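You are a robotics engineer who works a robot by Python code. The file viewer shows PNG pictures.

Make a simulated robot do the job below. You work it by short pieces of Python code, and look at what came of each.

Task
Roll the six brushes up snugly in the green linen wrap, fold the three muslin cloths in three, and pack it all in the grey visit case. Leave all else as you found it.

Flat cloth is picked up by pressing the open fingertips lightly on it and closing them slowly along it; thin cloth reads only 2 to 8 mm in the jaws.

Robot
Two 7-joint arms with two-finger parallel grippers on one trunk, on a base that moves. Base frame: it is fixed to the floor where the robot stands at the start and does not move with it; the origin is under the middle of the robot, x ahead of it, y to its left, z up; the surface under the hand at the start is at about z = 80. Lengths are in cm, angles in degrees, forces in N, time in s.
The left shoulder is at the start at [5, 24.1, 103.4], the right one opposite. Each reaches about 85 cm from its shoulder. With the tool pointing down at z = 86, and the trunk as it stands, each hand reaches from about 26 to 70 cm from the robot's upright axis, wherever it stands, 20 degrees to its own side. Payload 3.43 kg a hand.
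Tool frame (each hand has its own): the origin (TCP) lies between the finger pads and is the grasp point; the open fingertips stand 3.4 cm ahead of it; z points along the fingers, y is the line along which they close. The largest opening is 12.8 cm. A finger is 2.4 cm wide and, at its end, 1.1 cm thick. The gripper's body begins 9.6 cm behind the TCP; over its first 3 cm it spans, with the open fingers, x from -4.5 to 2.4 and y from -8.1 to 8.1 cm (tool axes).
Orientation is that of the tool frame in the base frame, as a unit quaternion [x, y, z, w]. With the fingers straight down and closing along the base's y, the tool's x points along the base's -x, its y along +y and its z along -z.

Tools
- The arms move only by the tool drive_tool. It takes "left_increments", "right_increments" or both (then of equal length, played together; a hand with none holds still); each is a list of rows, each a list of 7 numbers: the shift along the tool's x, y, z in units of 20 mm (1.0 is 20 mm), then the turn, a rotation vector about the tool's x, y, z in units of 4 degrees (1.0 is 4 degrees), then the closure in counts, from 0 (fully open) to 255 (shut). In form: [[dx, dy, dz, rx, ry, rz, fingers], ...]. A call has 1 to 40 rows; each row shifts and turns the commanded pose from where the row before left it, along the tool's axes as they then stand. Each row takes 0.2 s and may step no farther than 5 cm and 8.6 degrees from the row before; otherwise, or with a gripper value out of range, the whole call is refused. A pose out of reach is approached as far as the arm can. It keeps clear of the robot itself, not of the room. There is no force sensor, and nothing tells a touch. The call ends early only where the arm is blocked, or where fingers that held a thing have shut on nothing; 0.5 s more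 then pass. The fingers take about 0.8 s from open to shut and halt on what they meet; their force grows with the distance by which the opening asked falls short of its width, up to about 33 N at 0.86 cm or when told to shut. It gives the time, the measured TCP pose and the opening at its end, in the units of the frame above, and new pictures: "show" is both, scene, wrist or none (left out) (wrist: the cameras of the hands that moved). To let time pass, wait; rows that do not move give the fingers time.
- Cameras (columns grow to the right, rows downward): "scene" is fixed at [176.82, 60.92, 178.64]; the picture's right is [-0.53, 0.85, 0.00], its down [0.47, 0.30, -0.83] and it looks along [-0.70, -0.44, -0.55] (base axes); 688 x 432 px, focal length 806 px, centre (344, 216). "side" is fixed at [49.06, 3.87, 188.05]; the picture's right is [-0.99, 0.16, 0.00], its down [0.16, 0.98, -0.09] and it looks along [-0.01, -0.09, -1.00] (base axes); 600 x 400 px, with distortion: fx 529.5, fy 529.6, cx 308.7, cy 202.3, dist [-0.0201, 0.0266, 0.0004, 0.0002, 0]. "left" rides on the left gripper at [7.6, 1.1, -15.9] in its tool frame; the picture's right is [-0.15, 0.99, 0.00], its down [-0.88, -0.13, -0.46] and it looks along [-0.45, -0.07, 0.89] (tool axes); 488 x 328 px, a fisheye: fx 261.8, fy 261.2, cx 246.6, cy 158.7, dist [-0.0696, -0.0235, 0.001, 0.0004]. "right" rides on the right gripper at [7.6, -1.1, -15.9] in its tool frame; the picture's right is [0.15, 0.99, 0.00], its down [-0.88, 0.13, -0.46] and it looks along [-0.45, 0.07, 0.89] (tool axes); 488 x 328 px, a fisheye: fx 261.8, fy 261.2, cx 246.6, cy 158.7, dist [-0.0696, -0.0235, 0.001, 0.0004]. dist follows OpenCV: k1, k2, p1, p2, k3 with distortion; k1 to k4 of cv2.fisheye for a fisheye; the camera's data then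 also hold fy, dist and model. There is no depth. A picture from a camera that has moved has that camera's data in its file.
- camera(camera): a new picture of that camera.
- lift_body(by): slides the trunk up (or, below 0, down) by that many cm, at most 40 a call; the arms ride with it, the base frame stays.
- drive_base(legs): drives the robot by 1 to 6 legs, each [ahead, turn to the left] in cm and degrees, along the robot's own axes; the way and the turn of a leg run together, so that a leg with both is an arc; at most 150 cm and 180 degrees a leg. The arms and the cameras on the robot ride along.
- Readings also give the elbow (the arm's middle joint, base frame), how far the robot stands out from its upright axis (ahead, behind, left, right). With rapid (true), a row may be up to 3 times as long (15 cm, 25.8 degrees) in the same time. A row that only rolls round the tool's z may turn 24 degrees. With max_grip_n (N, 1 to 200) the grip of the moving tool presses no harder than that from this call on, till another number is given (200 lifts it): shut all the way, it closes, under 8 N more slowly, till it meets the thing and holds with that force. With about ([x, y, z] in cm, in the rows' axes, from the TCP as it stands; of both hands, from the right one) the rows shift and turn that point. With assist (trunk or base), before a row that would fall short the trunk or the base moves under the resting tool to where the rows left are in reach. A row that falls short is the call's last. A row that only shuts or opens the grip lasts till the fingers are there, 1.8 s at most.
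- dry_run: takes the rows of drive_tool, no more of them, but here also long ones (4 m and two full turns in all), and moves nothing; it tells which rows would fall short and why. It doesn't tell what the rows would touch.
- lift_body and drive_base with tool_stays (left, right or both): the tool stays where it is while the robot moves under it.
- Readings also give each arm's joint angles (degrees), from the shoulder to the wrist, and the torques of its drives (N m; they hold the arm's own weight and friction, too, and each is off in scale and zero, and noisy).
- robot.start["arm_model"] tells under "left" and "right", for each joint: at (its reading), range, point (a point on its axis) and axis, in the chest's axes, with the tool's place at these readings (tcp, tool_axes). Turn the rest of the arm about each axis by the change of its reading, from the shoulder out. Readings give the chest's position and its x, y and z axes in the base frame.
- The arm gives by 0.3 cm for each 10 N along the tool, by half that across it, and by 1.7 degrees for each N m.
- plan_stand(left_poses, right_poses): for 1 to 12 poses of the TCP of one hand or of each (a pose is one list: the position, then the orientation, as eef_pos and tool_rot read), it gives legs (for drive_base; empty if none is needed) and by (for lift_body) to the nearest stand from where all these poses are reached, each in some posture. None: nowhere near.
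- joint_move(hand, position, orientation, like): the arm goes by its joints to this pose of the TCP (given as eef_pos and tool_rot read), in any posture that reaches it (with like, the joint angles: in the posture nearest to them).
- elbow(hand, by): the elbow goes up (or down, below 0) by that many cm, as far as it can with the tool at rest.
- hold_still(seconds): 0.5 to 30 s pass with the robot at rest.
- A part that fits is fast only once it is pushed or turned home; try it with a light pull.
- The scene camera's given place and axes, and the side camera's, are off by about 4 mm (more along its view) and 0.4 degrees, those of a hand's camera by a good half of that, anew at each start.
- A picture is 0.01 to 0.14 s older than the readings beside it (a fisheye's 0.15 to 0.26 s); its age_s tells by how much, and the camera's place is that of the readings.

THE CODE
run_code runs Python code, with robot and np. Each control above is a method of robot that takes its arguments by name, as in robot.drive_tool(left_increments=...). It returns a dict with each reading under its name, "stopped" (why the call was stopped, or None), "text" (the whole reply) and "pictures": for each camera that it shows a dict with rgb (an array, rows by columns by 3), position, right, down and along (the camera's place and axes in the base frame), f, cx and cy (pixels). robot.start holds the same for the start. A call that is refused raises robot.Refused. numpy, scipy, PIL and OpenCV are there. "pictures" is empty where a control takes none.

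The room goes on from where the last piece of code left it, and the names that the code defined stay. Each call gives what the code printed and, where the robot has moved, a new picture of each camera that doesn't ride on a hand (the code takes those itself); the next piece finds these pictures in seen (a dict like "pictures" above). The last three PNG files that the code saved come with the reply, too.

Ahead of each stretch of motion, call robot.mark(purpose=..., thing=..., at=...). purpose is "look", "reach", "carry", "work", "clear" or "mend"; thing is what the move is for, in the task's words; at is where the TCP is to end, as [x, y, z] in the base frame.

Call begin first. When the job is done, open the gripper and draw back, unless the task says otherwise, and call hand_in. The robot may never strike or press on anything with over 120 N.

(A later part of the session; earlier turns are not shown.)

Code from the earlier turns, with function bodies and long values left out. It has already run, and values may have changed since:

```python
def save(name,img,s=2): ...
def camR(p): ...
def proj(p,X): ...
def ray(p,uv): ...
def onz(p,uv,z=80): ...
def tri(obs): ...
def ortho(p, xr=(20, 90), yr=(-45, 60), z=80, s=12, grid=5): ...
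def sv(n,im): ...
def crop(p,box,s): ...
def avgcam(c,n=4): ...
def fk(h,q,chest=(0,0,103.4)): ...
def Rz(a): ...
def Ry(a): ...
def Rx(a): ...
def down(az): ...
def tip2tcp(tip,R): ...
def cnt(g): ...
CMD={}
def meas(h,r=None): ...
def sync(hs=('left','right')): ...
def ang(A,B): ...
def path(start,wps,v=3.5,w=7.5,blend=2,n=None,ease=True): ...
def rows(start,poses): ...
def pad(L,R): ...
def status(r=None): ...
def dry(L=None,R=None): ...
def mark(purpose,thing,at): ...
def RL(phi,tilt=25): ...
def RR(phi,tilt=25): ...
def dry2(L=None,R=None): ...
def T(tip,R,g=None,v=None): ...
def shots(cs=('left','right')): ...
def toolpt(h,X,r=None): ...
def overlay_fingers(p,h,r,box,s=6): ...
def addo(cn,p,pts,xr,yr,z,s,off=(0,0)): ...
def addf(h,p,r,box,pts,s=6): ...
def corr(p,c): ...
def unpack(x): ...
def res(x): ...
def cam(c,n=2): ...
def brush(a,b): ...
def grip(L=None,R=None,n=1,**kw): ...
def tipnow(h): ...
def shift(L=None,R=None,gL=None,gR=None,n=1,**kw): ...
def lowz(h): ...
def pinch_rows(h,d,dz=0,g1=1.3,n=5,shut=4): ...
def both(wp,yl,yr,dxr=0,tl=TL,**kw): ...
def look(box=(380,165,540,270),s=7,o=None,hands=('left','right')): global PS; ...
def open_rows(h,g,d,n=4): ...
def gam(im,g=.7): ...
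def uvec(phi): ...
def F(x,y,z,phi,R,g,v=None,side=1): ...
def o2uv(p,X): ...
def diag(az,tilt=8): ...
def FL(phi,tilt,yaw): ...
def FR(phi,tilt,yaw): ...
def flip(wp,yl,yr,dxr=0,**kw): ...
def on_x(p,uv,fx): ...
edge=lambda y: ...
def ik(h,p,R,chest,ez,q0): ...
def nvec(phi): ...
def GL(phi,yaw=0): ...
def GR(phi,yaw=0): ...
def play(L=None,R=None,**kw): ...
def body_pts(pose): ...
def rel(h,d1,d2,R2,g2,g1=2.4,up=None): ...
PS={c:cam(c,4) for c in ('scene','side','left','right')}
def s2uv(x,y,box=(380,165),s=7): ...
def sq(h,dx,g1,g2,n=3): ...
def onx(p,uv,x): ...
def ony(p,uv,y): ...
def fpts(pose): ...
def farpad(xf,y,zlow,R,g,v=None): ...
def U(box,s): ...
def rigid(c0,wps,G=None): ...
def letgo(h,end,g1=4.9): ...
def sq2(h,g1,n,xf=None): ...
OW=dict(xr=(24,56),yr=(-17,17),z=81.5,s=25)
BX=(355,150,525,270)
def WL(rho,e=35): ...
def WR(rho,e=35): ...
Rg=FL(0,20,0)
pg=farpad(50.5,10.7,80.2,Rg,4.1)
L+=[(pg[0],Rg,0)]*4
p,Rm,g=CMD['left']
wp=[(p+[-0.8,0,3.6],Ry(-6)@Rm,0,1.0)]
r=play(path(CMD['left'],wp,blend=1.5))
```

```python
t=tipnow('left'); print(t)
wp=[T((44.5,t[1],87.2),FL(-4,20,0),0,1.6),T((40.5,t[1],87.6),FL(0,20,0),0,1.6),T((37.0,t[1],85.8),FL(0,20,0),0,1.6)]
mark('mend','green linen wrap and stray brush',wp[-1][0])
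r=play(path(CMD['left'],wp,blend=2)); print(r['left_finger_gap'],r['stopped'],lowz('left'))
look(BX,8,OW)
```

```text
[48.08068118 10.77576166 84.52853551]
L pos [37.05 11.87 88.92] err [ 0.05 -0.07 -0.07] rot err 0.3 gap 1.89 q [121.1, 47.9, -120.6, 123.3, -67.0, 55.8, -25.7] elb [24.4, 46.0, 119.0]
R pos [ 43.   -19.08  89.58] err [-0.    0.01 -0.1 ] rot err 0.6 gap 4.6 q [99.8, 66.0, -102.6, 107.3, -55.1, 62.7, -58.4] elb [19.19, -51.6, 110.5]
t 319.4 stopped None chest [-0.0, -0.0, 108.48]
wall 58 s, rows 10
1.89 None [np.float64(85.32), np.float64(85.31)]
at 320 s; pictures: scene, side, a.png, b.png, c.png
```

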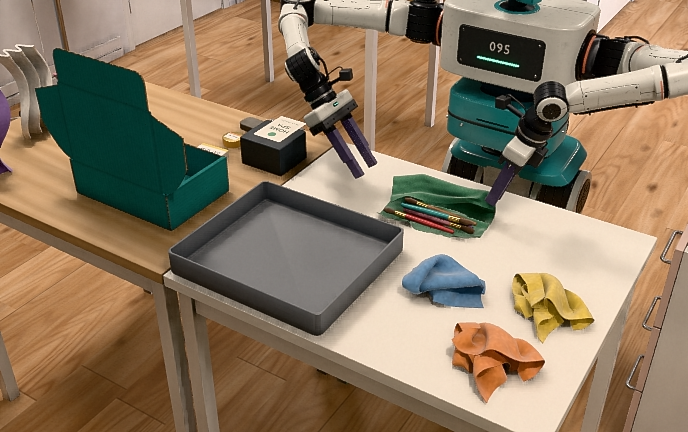

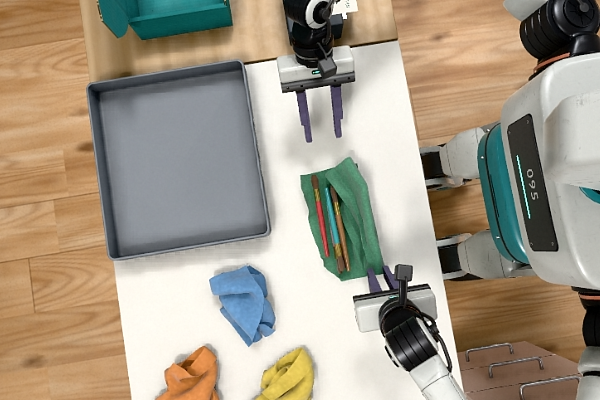

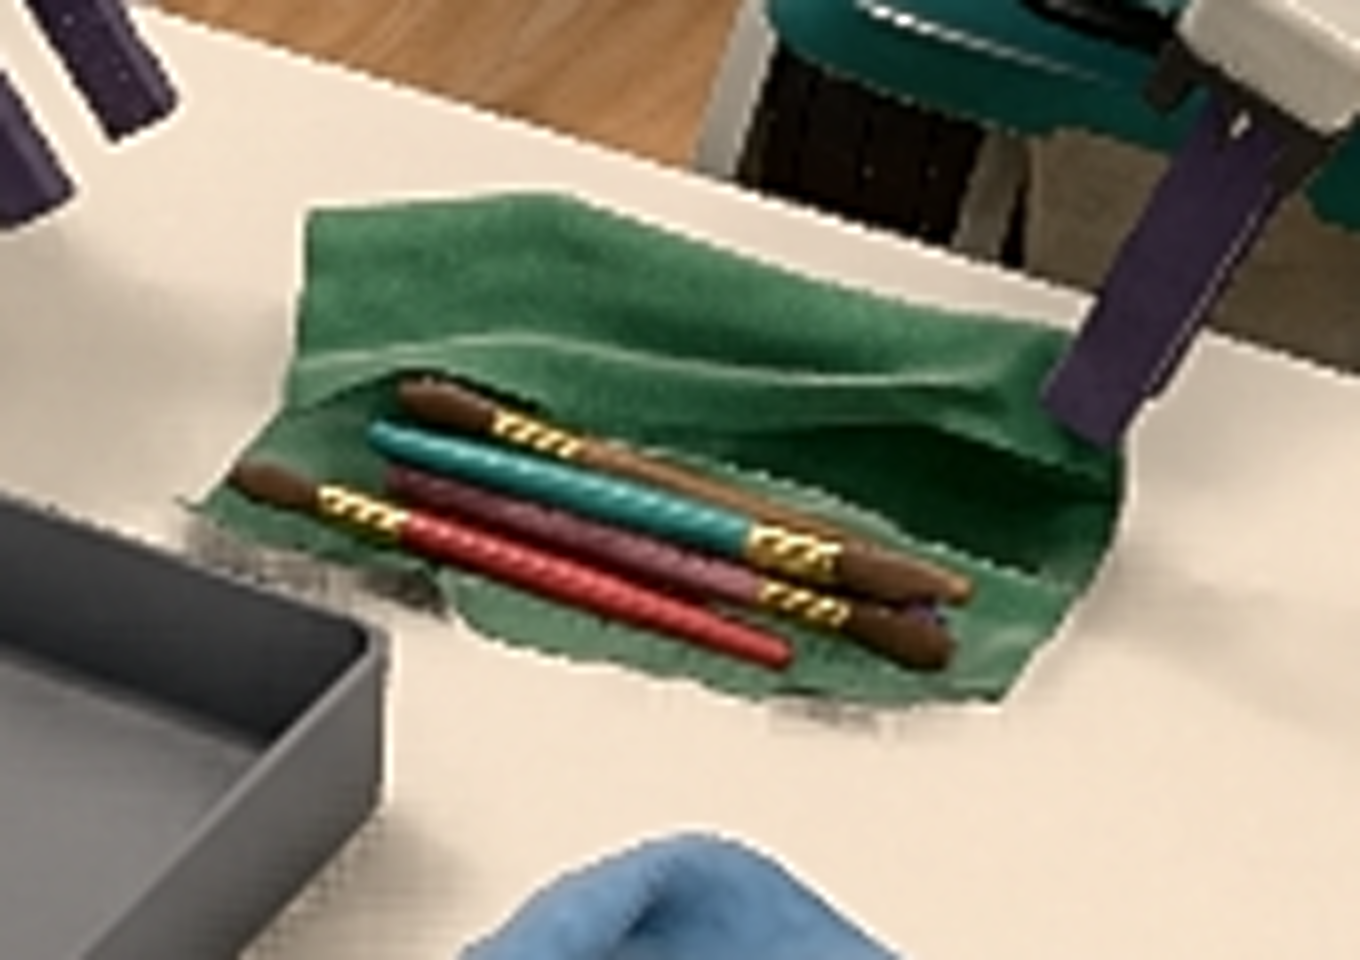

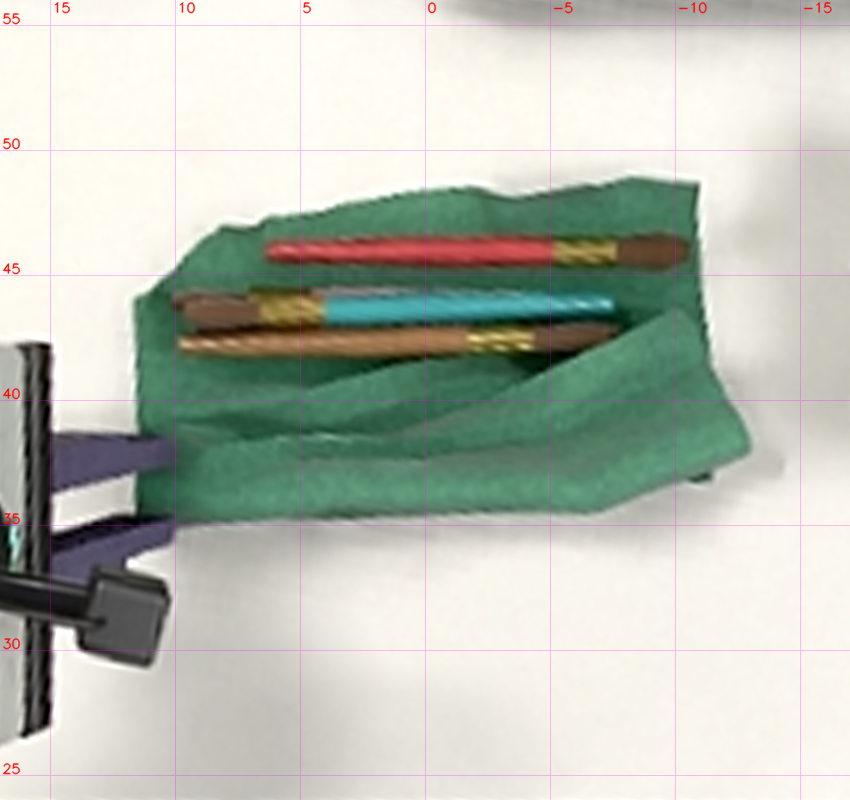

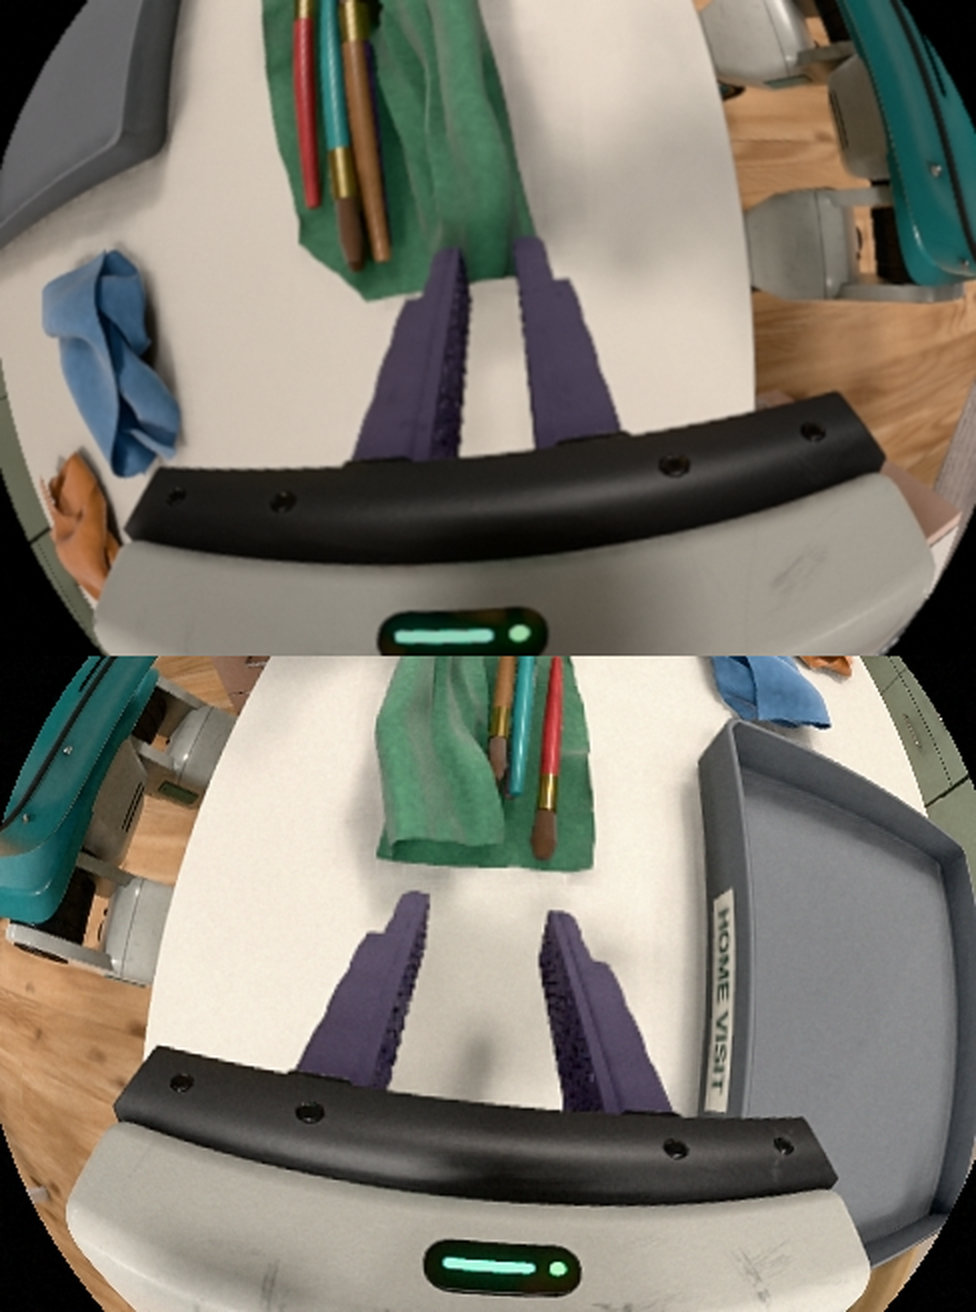

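```python
sv('a.png',gam(crop(PS['left'],(115,0,290,165),6),0.8) if 'gam' in globals() else crop(PS['left'],(115,0,290,165),6))
sv('b.png',crop(PS['right'],(175,0,315,120),8))
sv('c.png',ortho(PS['side'],xr=(32,52),yr=(-15,15),z=81.2,s=42))
```

```text
at 320 s; pictures: a.png, b.png, c.png
```

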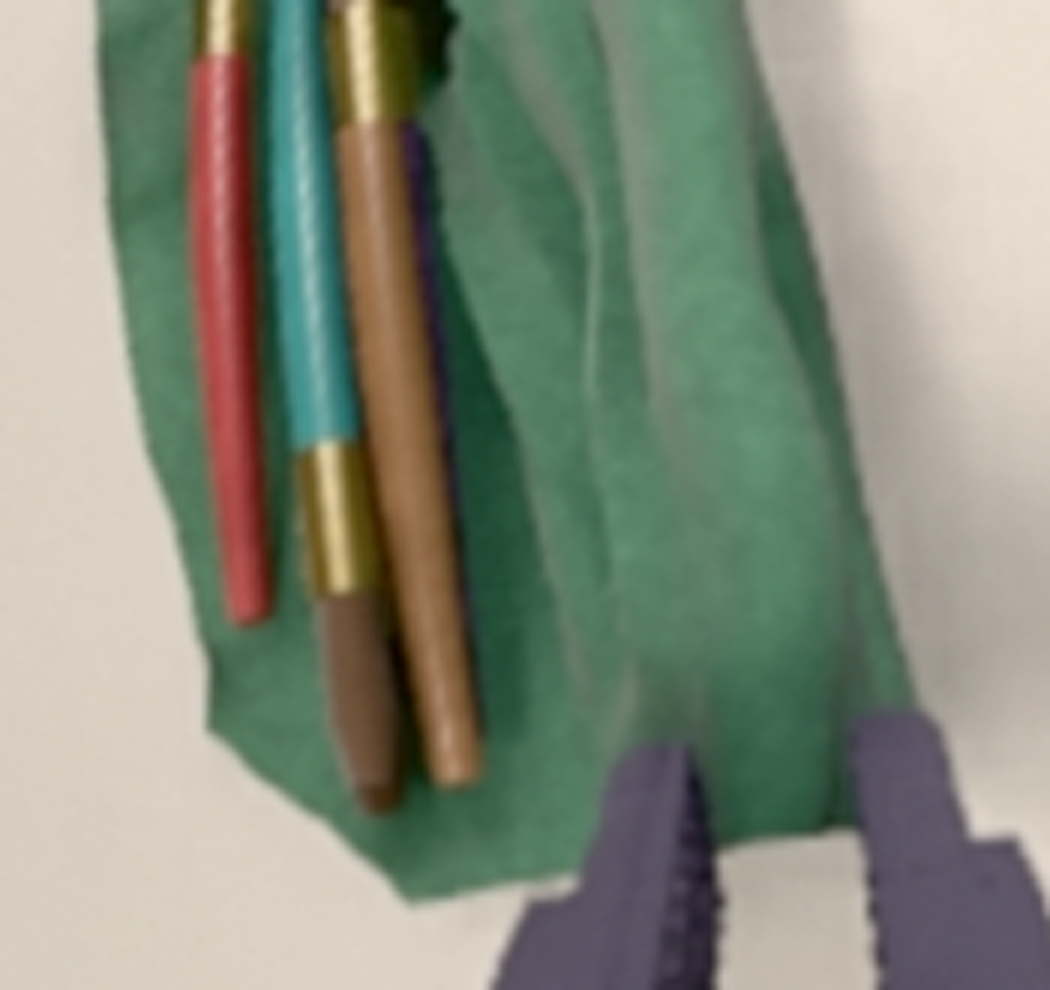

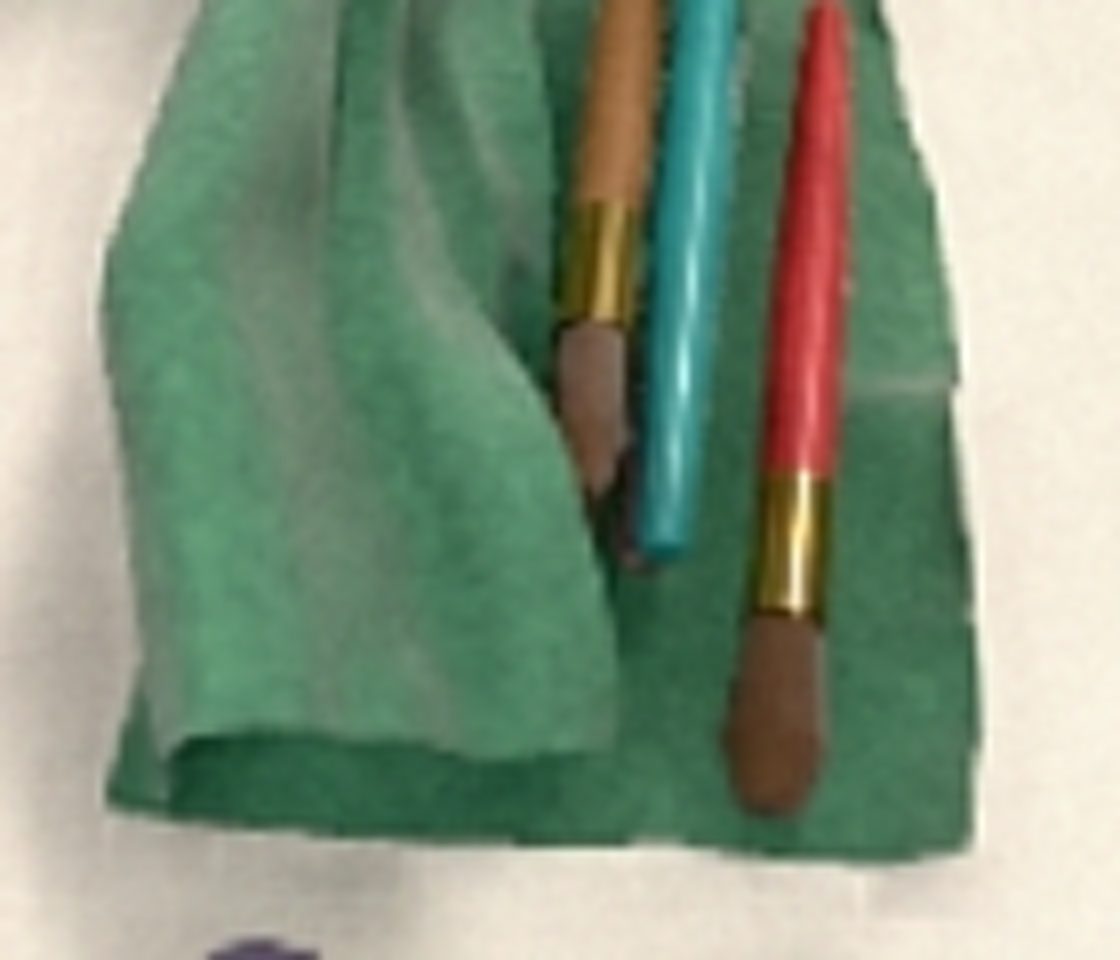

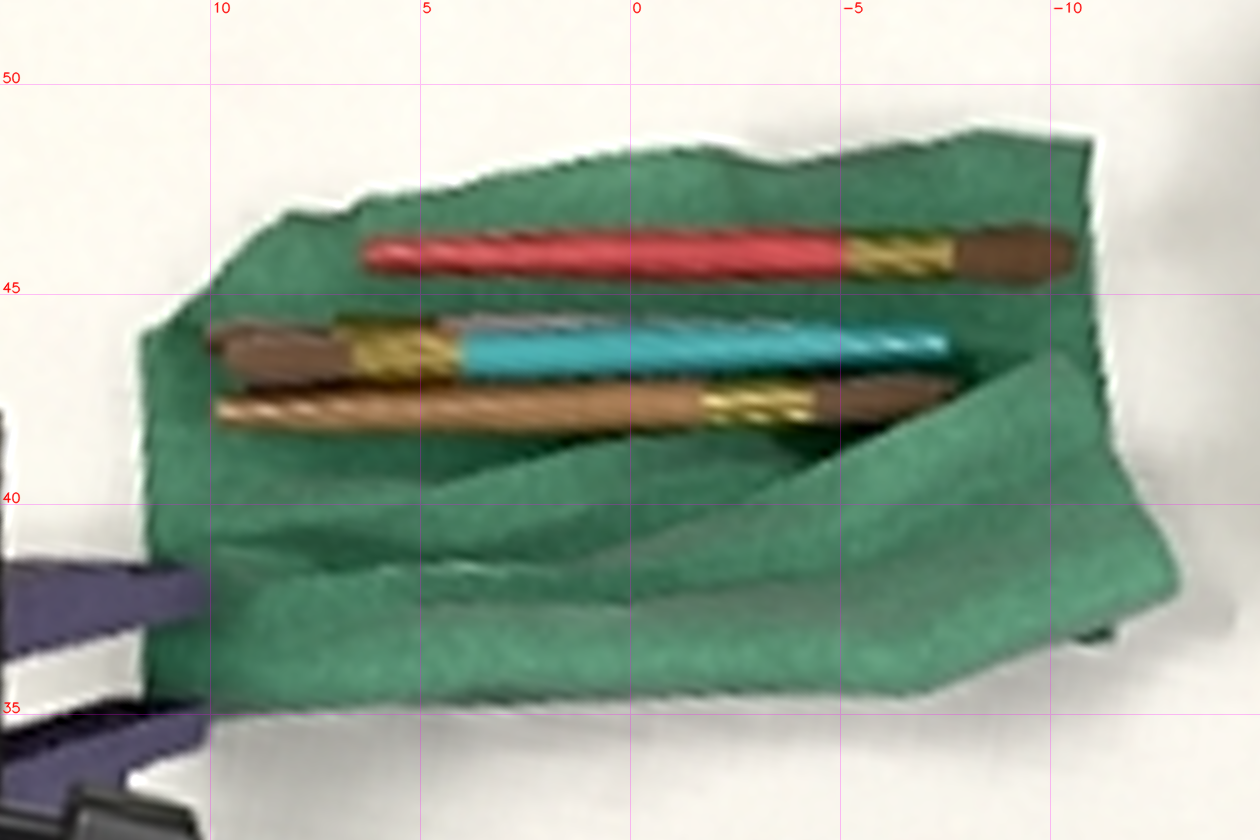

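```python
us=U(BX,8); ul=U((115,0,290,165),6); ur=U((175,0,315,120),8)
def uo(px,py,xr=(32,52),yr=(-15,15),z=81.2,s=42): return proj(PS['side'],np.array([xr[1]-py/s,yr[1]-px/s,z]))
S,Sd,Lc,Rc=PS['scene'],PS['side'],PS['left'],PS['right']
P={'red fer/handle':[(S,us(405,528)),(Sd,uo(847,255)),(Lc,ul(221,57)),(Rc,ur(798,474))],
'red tip':[(S,us(790,657)),(Sd,uo(362,254)),(Lc,ul(249,618))],
'red fer/hair':[(S,us(320,497)),(Sd,uo(955,254)),(Rc,ur(788,612))],
'teal fer/handle':[(S,us(752,537)),(Sd,uo(463,357)),(Lc,ul(326,445))],
'teal tip':[(S,us(370,432)),(Sd,uo(948,343)),(Rc,ur(661,550))],
'maroon fer/handle':[(S,us(760,590)),(Sd,uo(440,341))],
'maroon tip':[(S,us(388,480)),(Rc,ur(637,560))],
'brown fer/handle':[(S,us(584,450)),(Sd,uo(702,405)),(Lc,ul(374,127)),(Rc,ur(607,205))],
'brown tip':[(S,us(968,588)),(Sd,uo(218,410)),(Lc,ul(455,778))],
'far R corner':[(S,us(180,498)),(Sd,uo(1093,138)),(Rc,ur(973,850))],
'far L a':[(S,us(1000,700)),(Sd,uo(140,333)),(Lc,ul(410,905))],
'far L b':[(Sd,uo(288,212)),(Lc,ul(208,722))],
'end R corner':[(S,us(285,410)),(Sd,uo(1052,350)),(Rc,ur(615,748))],
'fold top R':[(S,us(308,212)),(Sd,uo(1178,585)),(Rc,ur(175,752))],
'fold foot R':[(Sd,uo(1113,635)),(Rc,ur(108,800))],
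'batten R end top':[(S,us(548,197)),(Sd,uo(905,672)),(Rc,ur(140,262))]}
for k,v in P.items():
    X,e=tri(v); print(k,X.round(2),e)
```

```text
red fer/handle [45.94 -5.18 80.98] [0.13, 0.02, 0.06, 0.14]
red tip [46.02  6.36 80.94] [0.05, 0.08, 0.09]
red fer/hair [45.95 -7.75 81.04] [0.16, 0.0, 0.16]
teal fer/handle [43.67  3.99 82.6 ] [0.04, 0.1, 0.09]
teal tip [43.87 -7.5  82.06] [0.04, 0.02, 0.03]
maroon fer/handle [43.89  4.49 81.14] [0.04, 0.04]
maroon tip [43.67 -6.92 80.6 ] [0.09, 0.09]
brown fer/handle [42.45 -1.63 82.76] [0.07, 0.01, 0.01, 0.08]
brown tip [42.36  9.74 82.25] [0.02, 0.05, 0.04]
far R corner [ 48.66 -10.98  81.28] [0.16, 0.06, 0.11]
far L a [44.06 11.69 80.34] [0.08, 0.05, 0.04]
far L b [46.94  8.07 81.43] [0.07, 0.07]
end R corner [ 43.61 -10.28  81.51] [0.16, 0.28, 0.18]
fold top R [ 38.3  -12.64  84.61] [0.08, 0.18, 0.15]
fold foot R [ 36.69 -11.64  80.38] [0.1, 0.1]
batten R end top [36.53 -6.15 86.2 ] [0.12, 0.12, 0.13]
at 320 s; pictures: none, as the robot has not moved
```

```python
t=tipnow('left')
L=path(CMD['left'],[T((34.5,t[1],87.3),FL(0,20,0),0,1.5),T((31.3,t[1],87.0),FL(0,20,0),0,1.5)],blend=2)
Rr=FR(0,10,0)
pg=farpad(45.95+1.25,-9.35,80.6,Rr,2.5)
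R=path(CMD['right'],[(pg[0]+[0,-1.2,4.5],Rr,2.5,2.0),pg[:3]+(1.2,)],blend=2,w=5)
print(len(L),len(R))
r=dry(L,R)
if 'every row' in r['text']:
    mark('reach','red brush',pg[0])
    r=play(L,R)
    look(BX,8,OW)
```

```text
7 12
12 rows; every row is in reach
L pos [31.36 11.86 90.11] err [ 0.06 -0.08 -0.08] rot err 0.3 gap 1.89 q [126.8, 51.7, -121.1, 135.1, -68.5, 55.4, -17.3] elb [22.1, 47.41, 119.9]
R pos [45.94 -9.91 84.02] err [-0.01  0.03 -0.14] rot err 0.8 gap 2.5 q [104.2, 32.6, -110.7, 99.5, -74.3, 66.9, -28.2] elb [31.5, -39.2, 114.4]
t 326.0 stopped None chest [0.01, -0.0, 108.45]
wall 34 s, rows 12
at 326 s; pictures: scene, side, a.png, b.png, c.png
```

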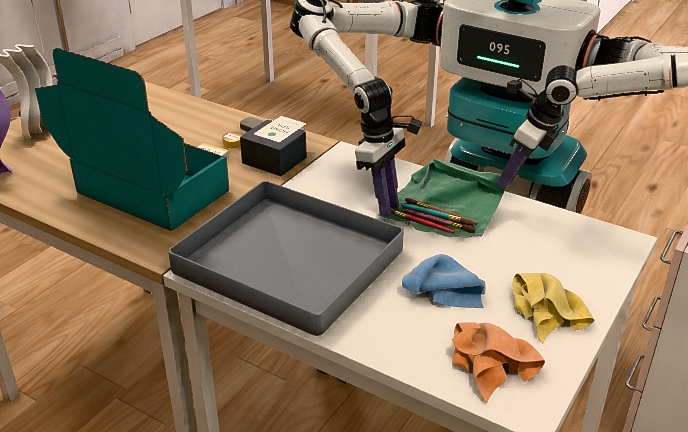

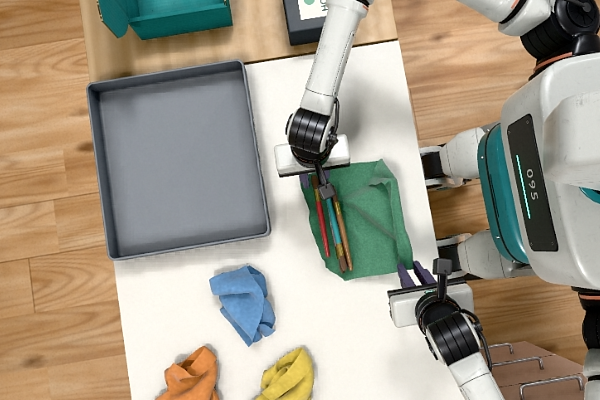

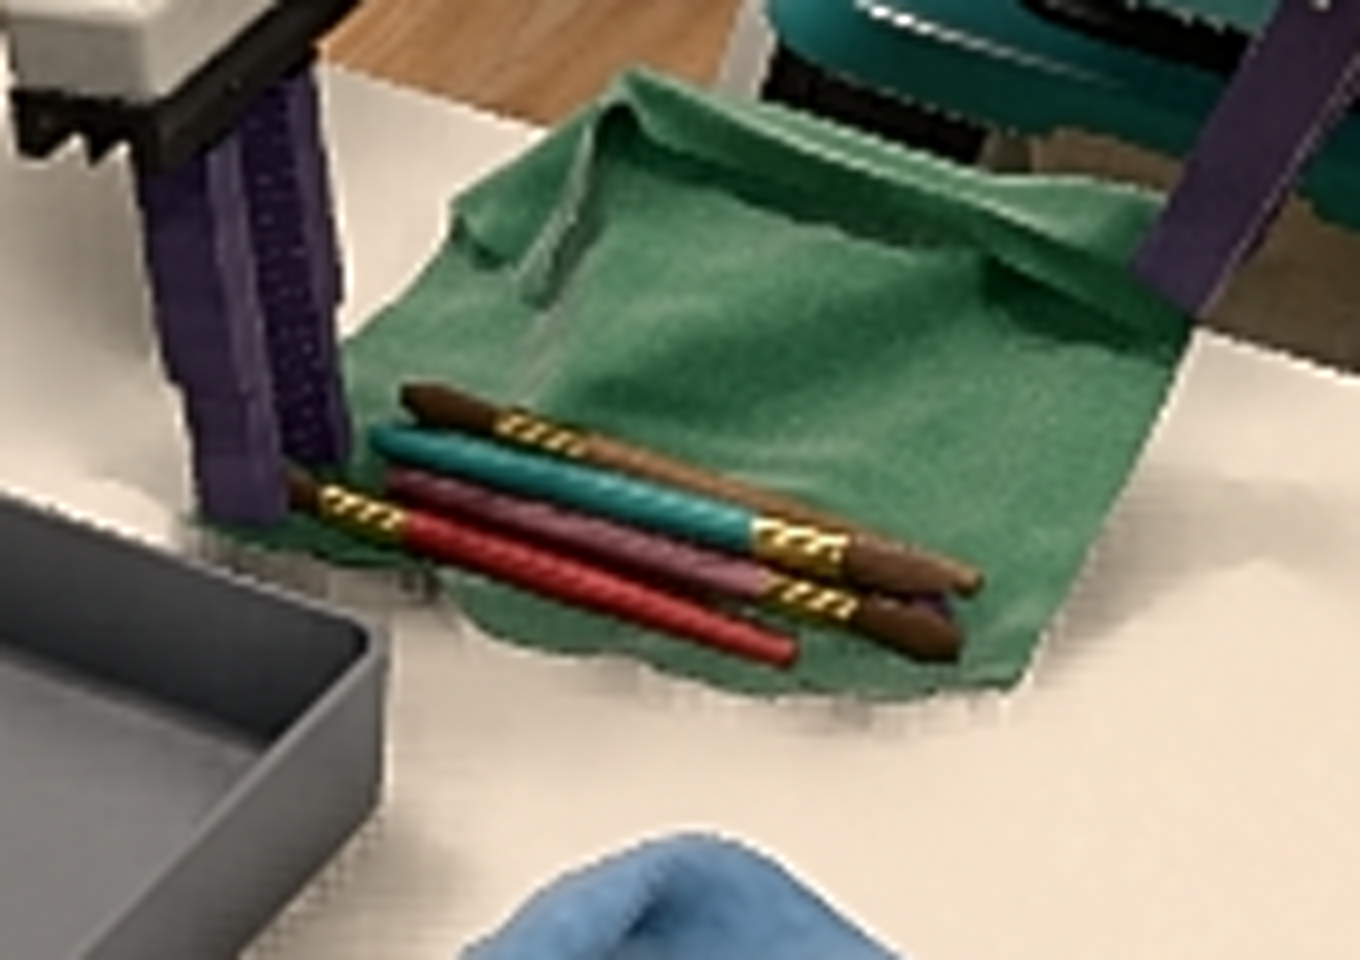

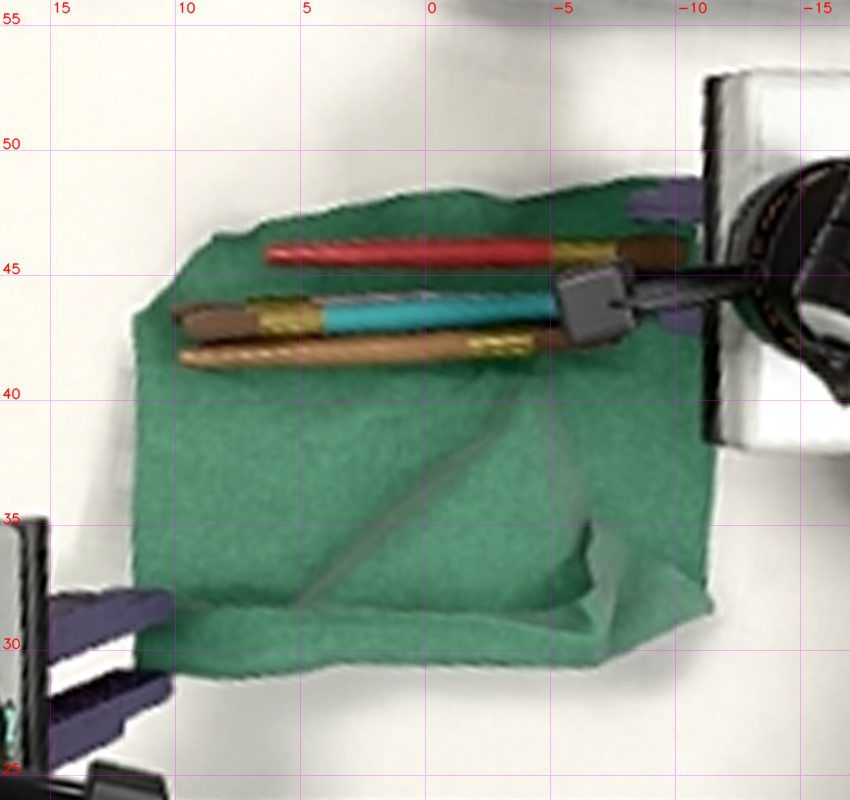

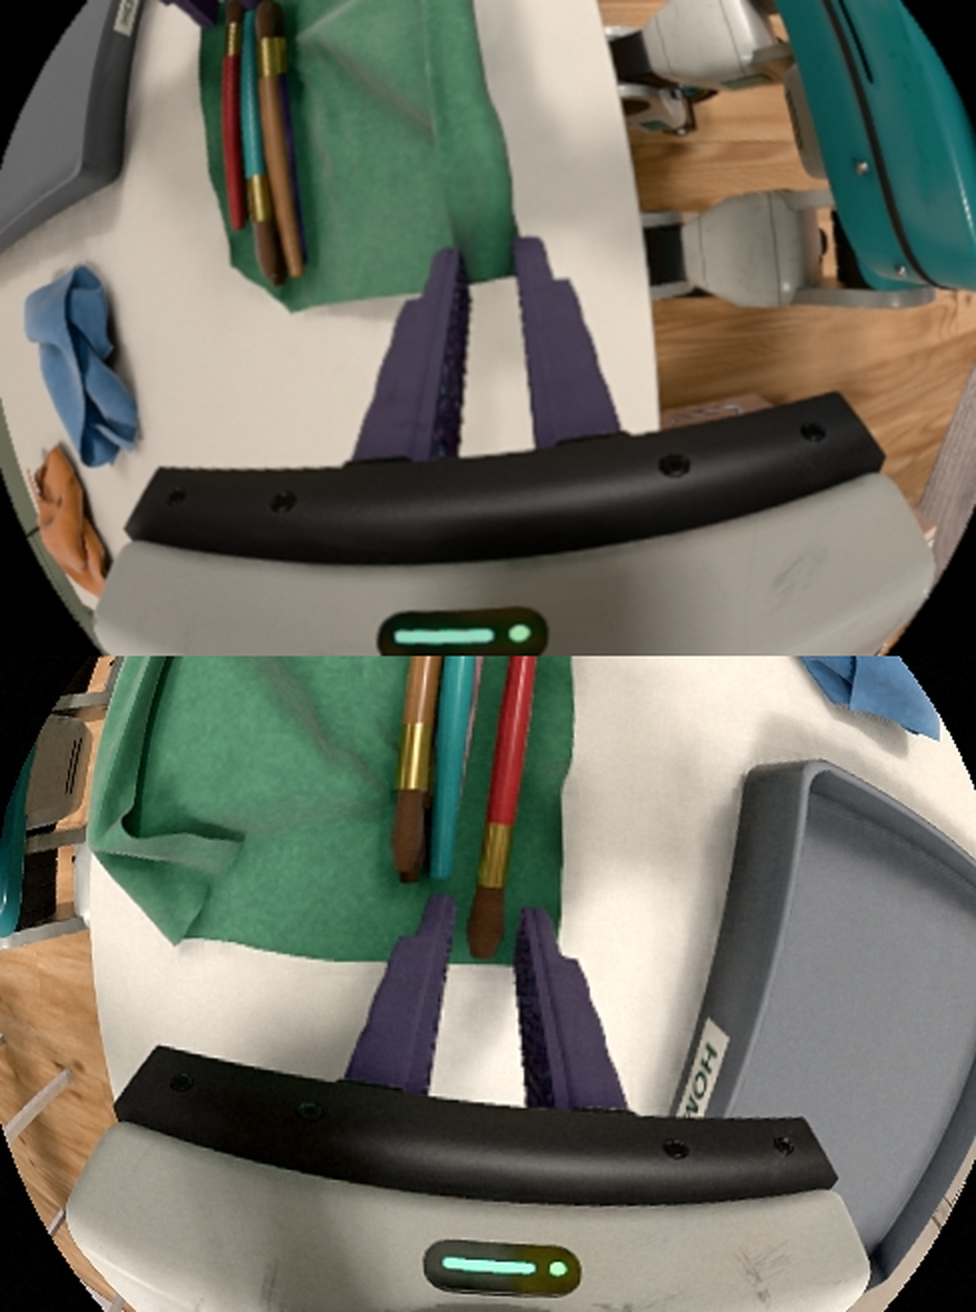

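```python
t=tipnow('left')
L=path(CMD['left'],[T((32.0,t[1],83.6),FL(0,20,0),0,1.2)],blend=1.5)
p,Rm,g=CMD['right']
R=[(p,Rm,0)]*4
mark('reach','red brush',p)
r=play(L,R); print(r['left_finger_gap'],r['right_finger_gap'])
if 1.0<r['right_finger_gap']<1.9:
    R2=Rz(1.5)@Rm
    R=path(CMD['right'],[(p+[0.1,0,3.4],Rm,0,1.4),(p+[-3.0,1.2,4.2],R2,0,2.0),(p+[-6.5,2.3,3.2],R2,0,2.0)],blend=1.5)
    mark('carry','red brush',R[-1][0])
    r=play(None,R); print(r['right_finger_gap'])
look(BX,8,OW)
```

```text
L pos [32.05 11.85 86.75] err [ 0.05 -0.09 -0.04] rot err 0.4 gap 1.89 q [123.4, 49.9, -125.4, 134.2, -74.0, 50.6, -17.0] elb [23.4, 46.8, 119.1]
R pos [45.94 -9.92 84.04] err [-0.01  0.02 -0.12] rot err 0.8 gap 1.49 q [104.3, 32.6, -110.7, 99.5, -74.2, 67.0, -28.2] elb [31.4, -39.3, 114.4]
t 327.3 stopped None chest [0.0, 0.0, 108.34]
wall 17 s, rows 5
1.89 1.49
L pos [32.04 11.86 86.78] err [ 0.04 -0.08 -0.01] rot err 0.3 gap 1.89 q [123.5, 49.9, -125.4, 134.2, -74.0, 50.7, -17.0] elb [23.3, 46.8, 119.1]
R pos [39.39 -7.66 87.34] err [-0.06 -0.02 -0.02] rot err 0.6 gap 1.47 q [110.3, 33.4, -109.1, 113.2, -73.6, 67.3, -17.1] elb [30.5, -39.6, 117.0]
t 329.2 stopped None chest [0.0, -0.01, 108.34]
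wall 24 s, rows 8
1.47
at 329 s; pictures: scene, side, a.png, b.png, c.png
```

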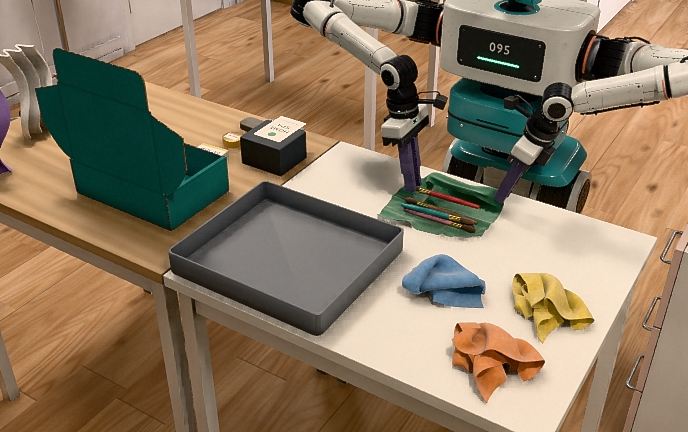

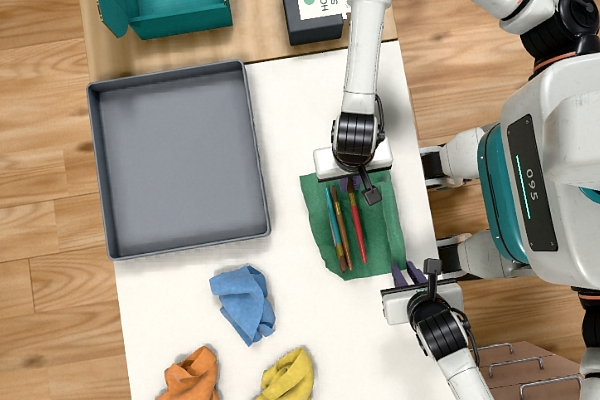

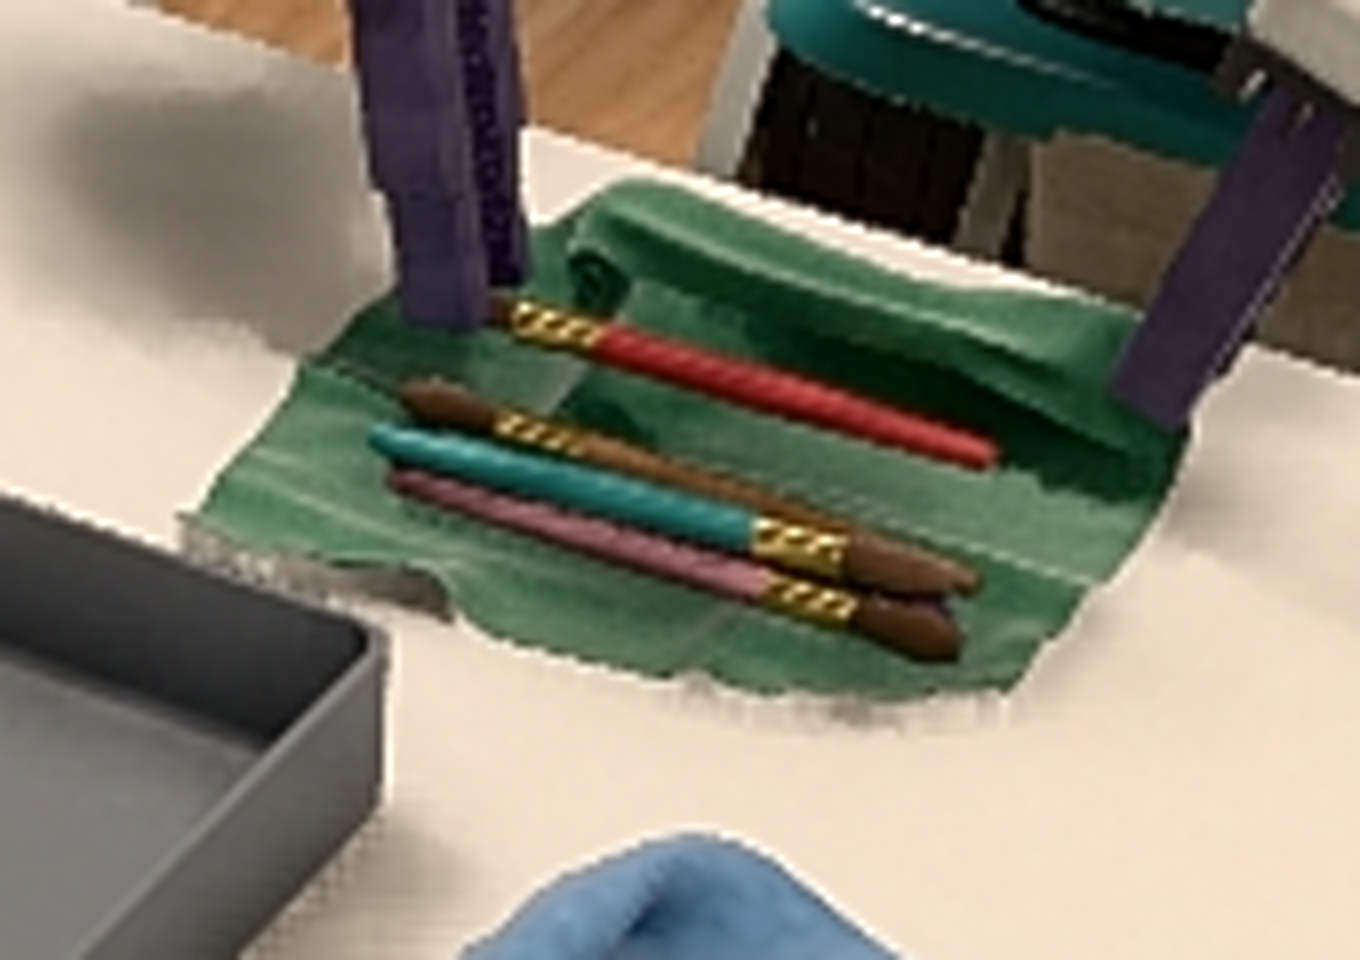

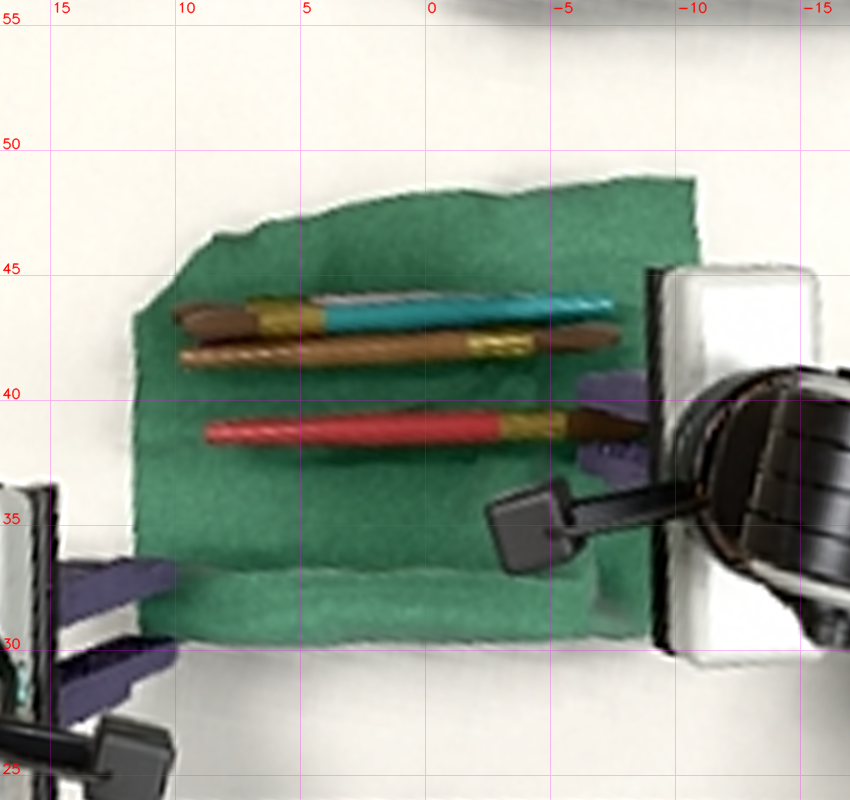

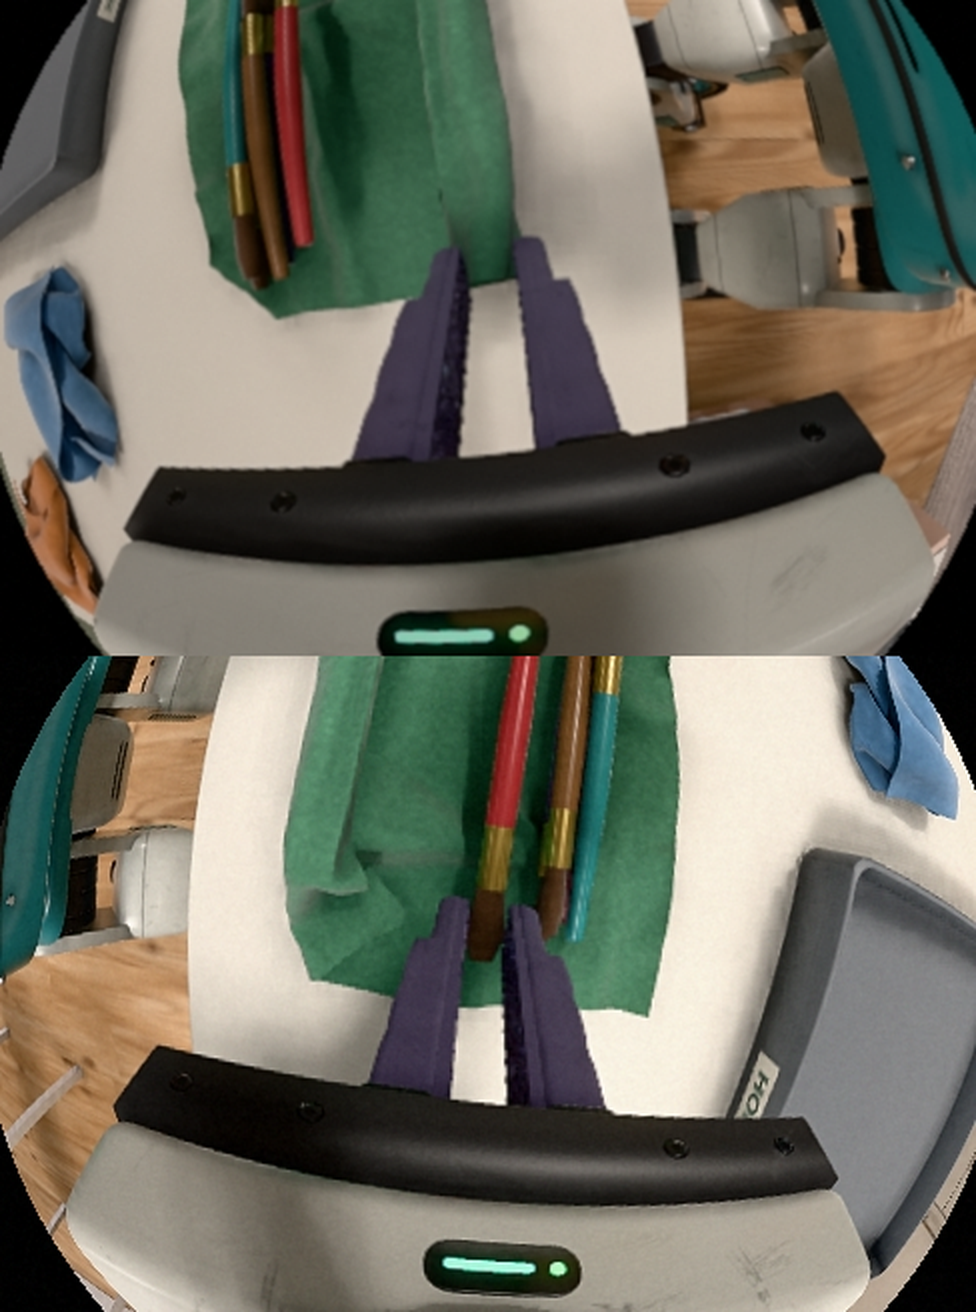

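```python
t=tipnow('left')
L=path(CMD['left'],[T((29.8,t[1],81.6),FL(0,20,0),0,1.0)],blend=1.5)
p,Rm,g=CMD['right']
R=[(p,Rm,0)]*2+path(CMD['right'],[(np.array([39.5,-7.6,84.2]),Rz(0.7)@Rm,0,0.9)],blend=1.5)
mark('carry','red brush',R[-1][0])
r=play(L,R); print(r['left_finger_gap'],r['right_finger_gap'],lowz('left'),lowz('right'))
look(BX,8,OW)
```

```text
L pos [29.84 11.93 84.74] err [ 0.04 -0.01 -0.05] rot err 0.3 gap 1.89 q [119.2, 51.7, -124.8, 138.7, -82.1, 50.1, -11.0] elb [23.5, 47.4, 117.3]
R pos [39.4  -7.61 84.14] err [-0.1  -0.01 -0.06] rot err 0.5 gap 1.47 q [106.9, 33.0, -111.3, 113.3, -77.8, 64.1, -17.1] elb [31.1, -39.4, 115.5]
t 331.0 stopped None chest [0.0, -0.01, 108.3]
wall 22 s, rows 7
1.89 1.47 [np.float64(81.14), np.float64(81.13)] [np.float64(80.57), np.float64(80.59)]
at 331 s; pictures: scene, side, a.png, b.png, c.png
```

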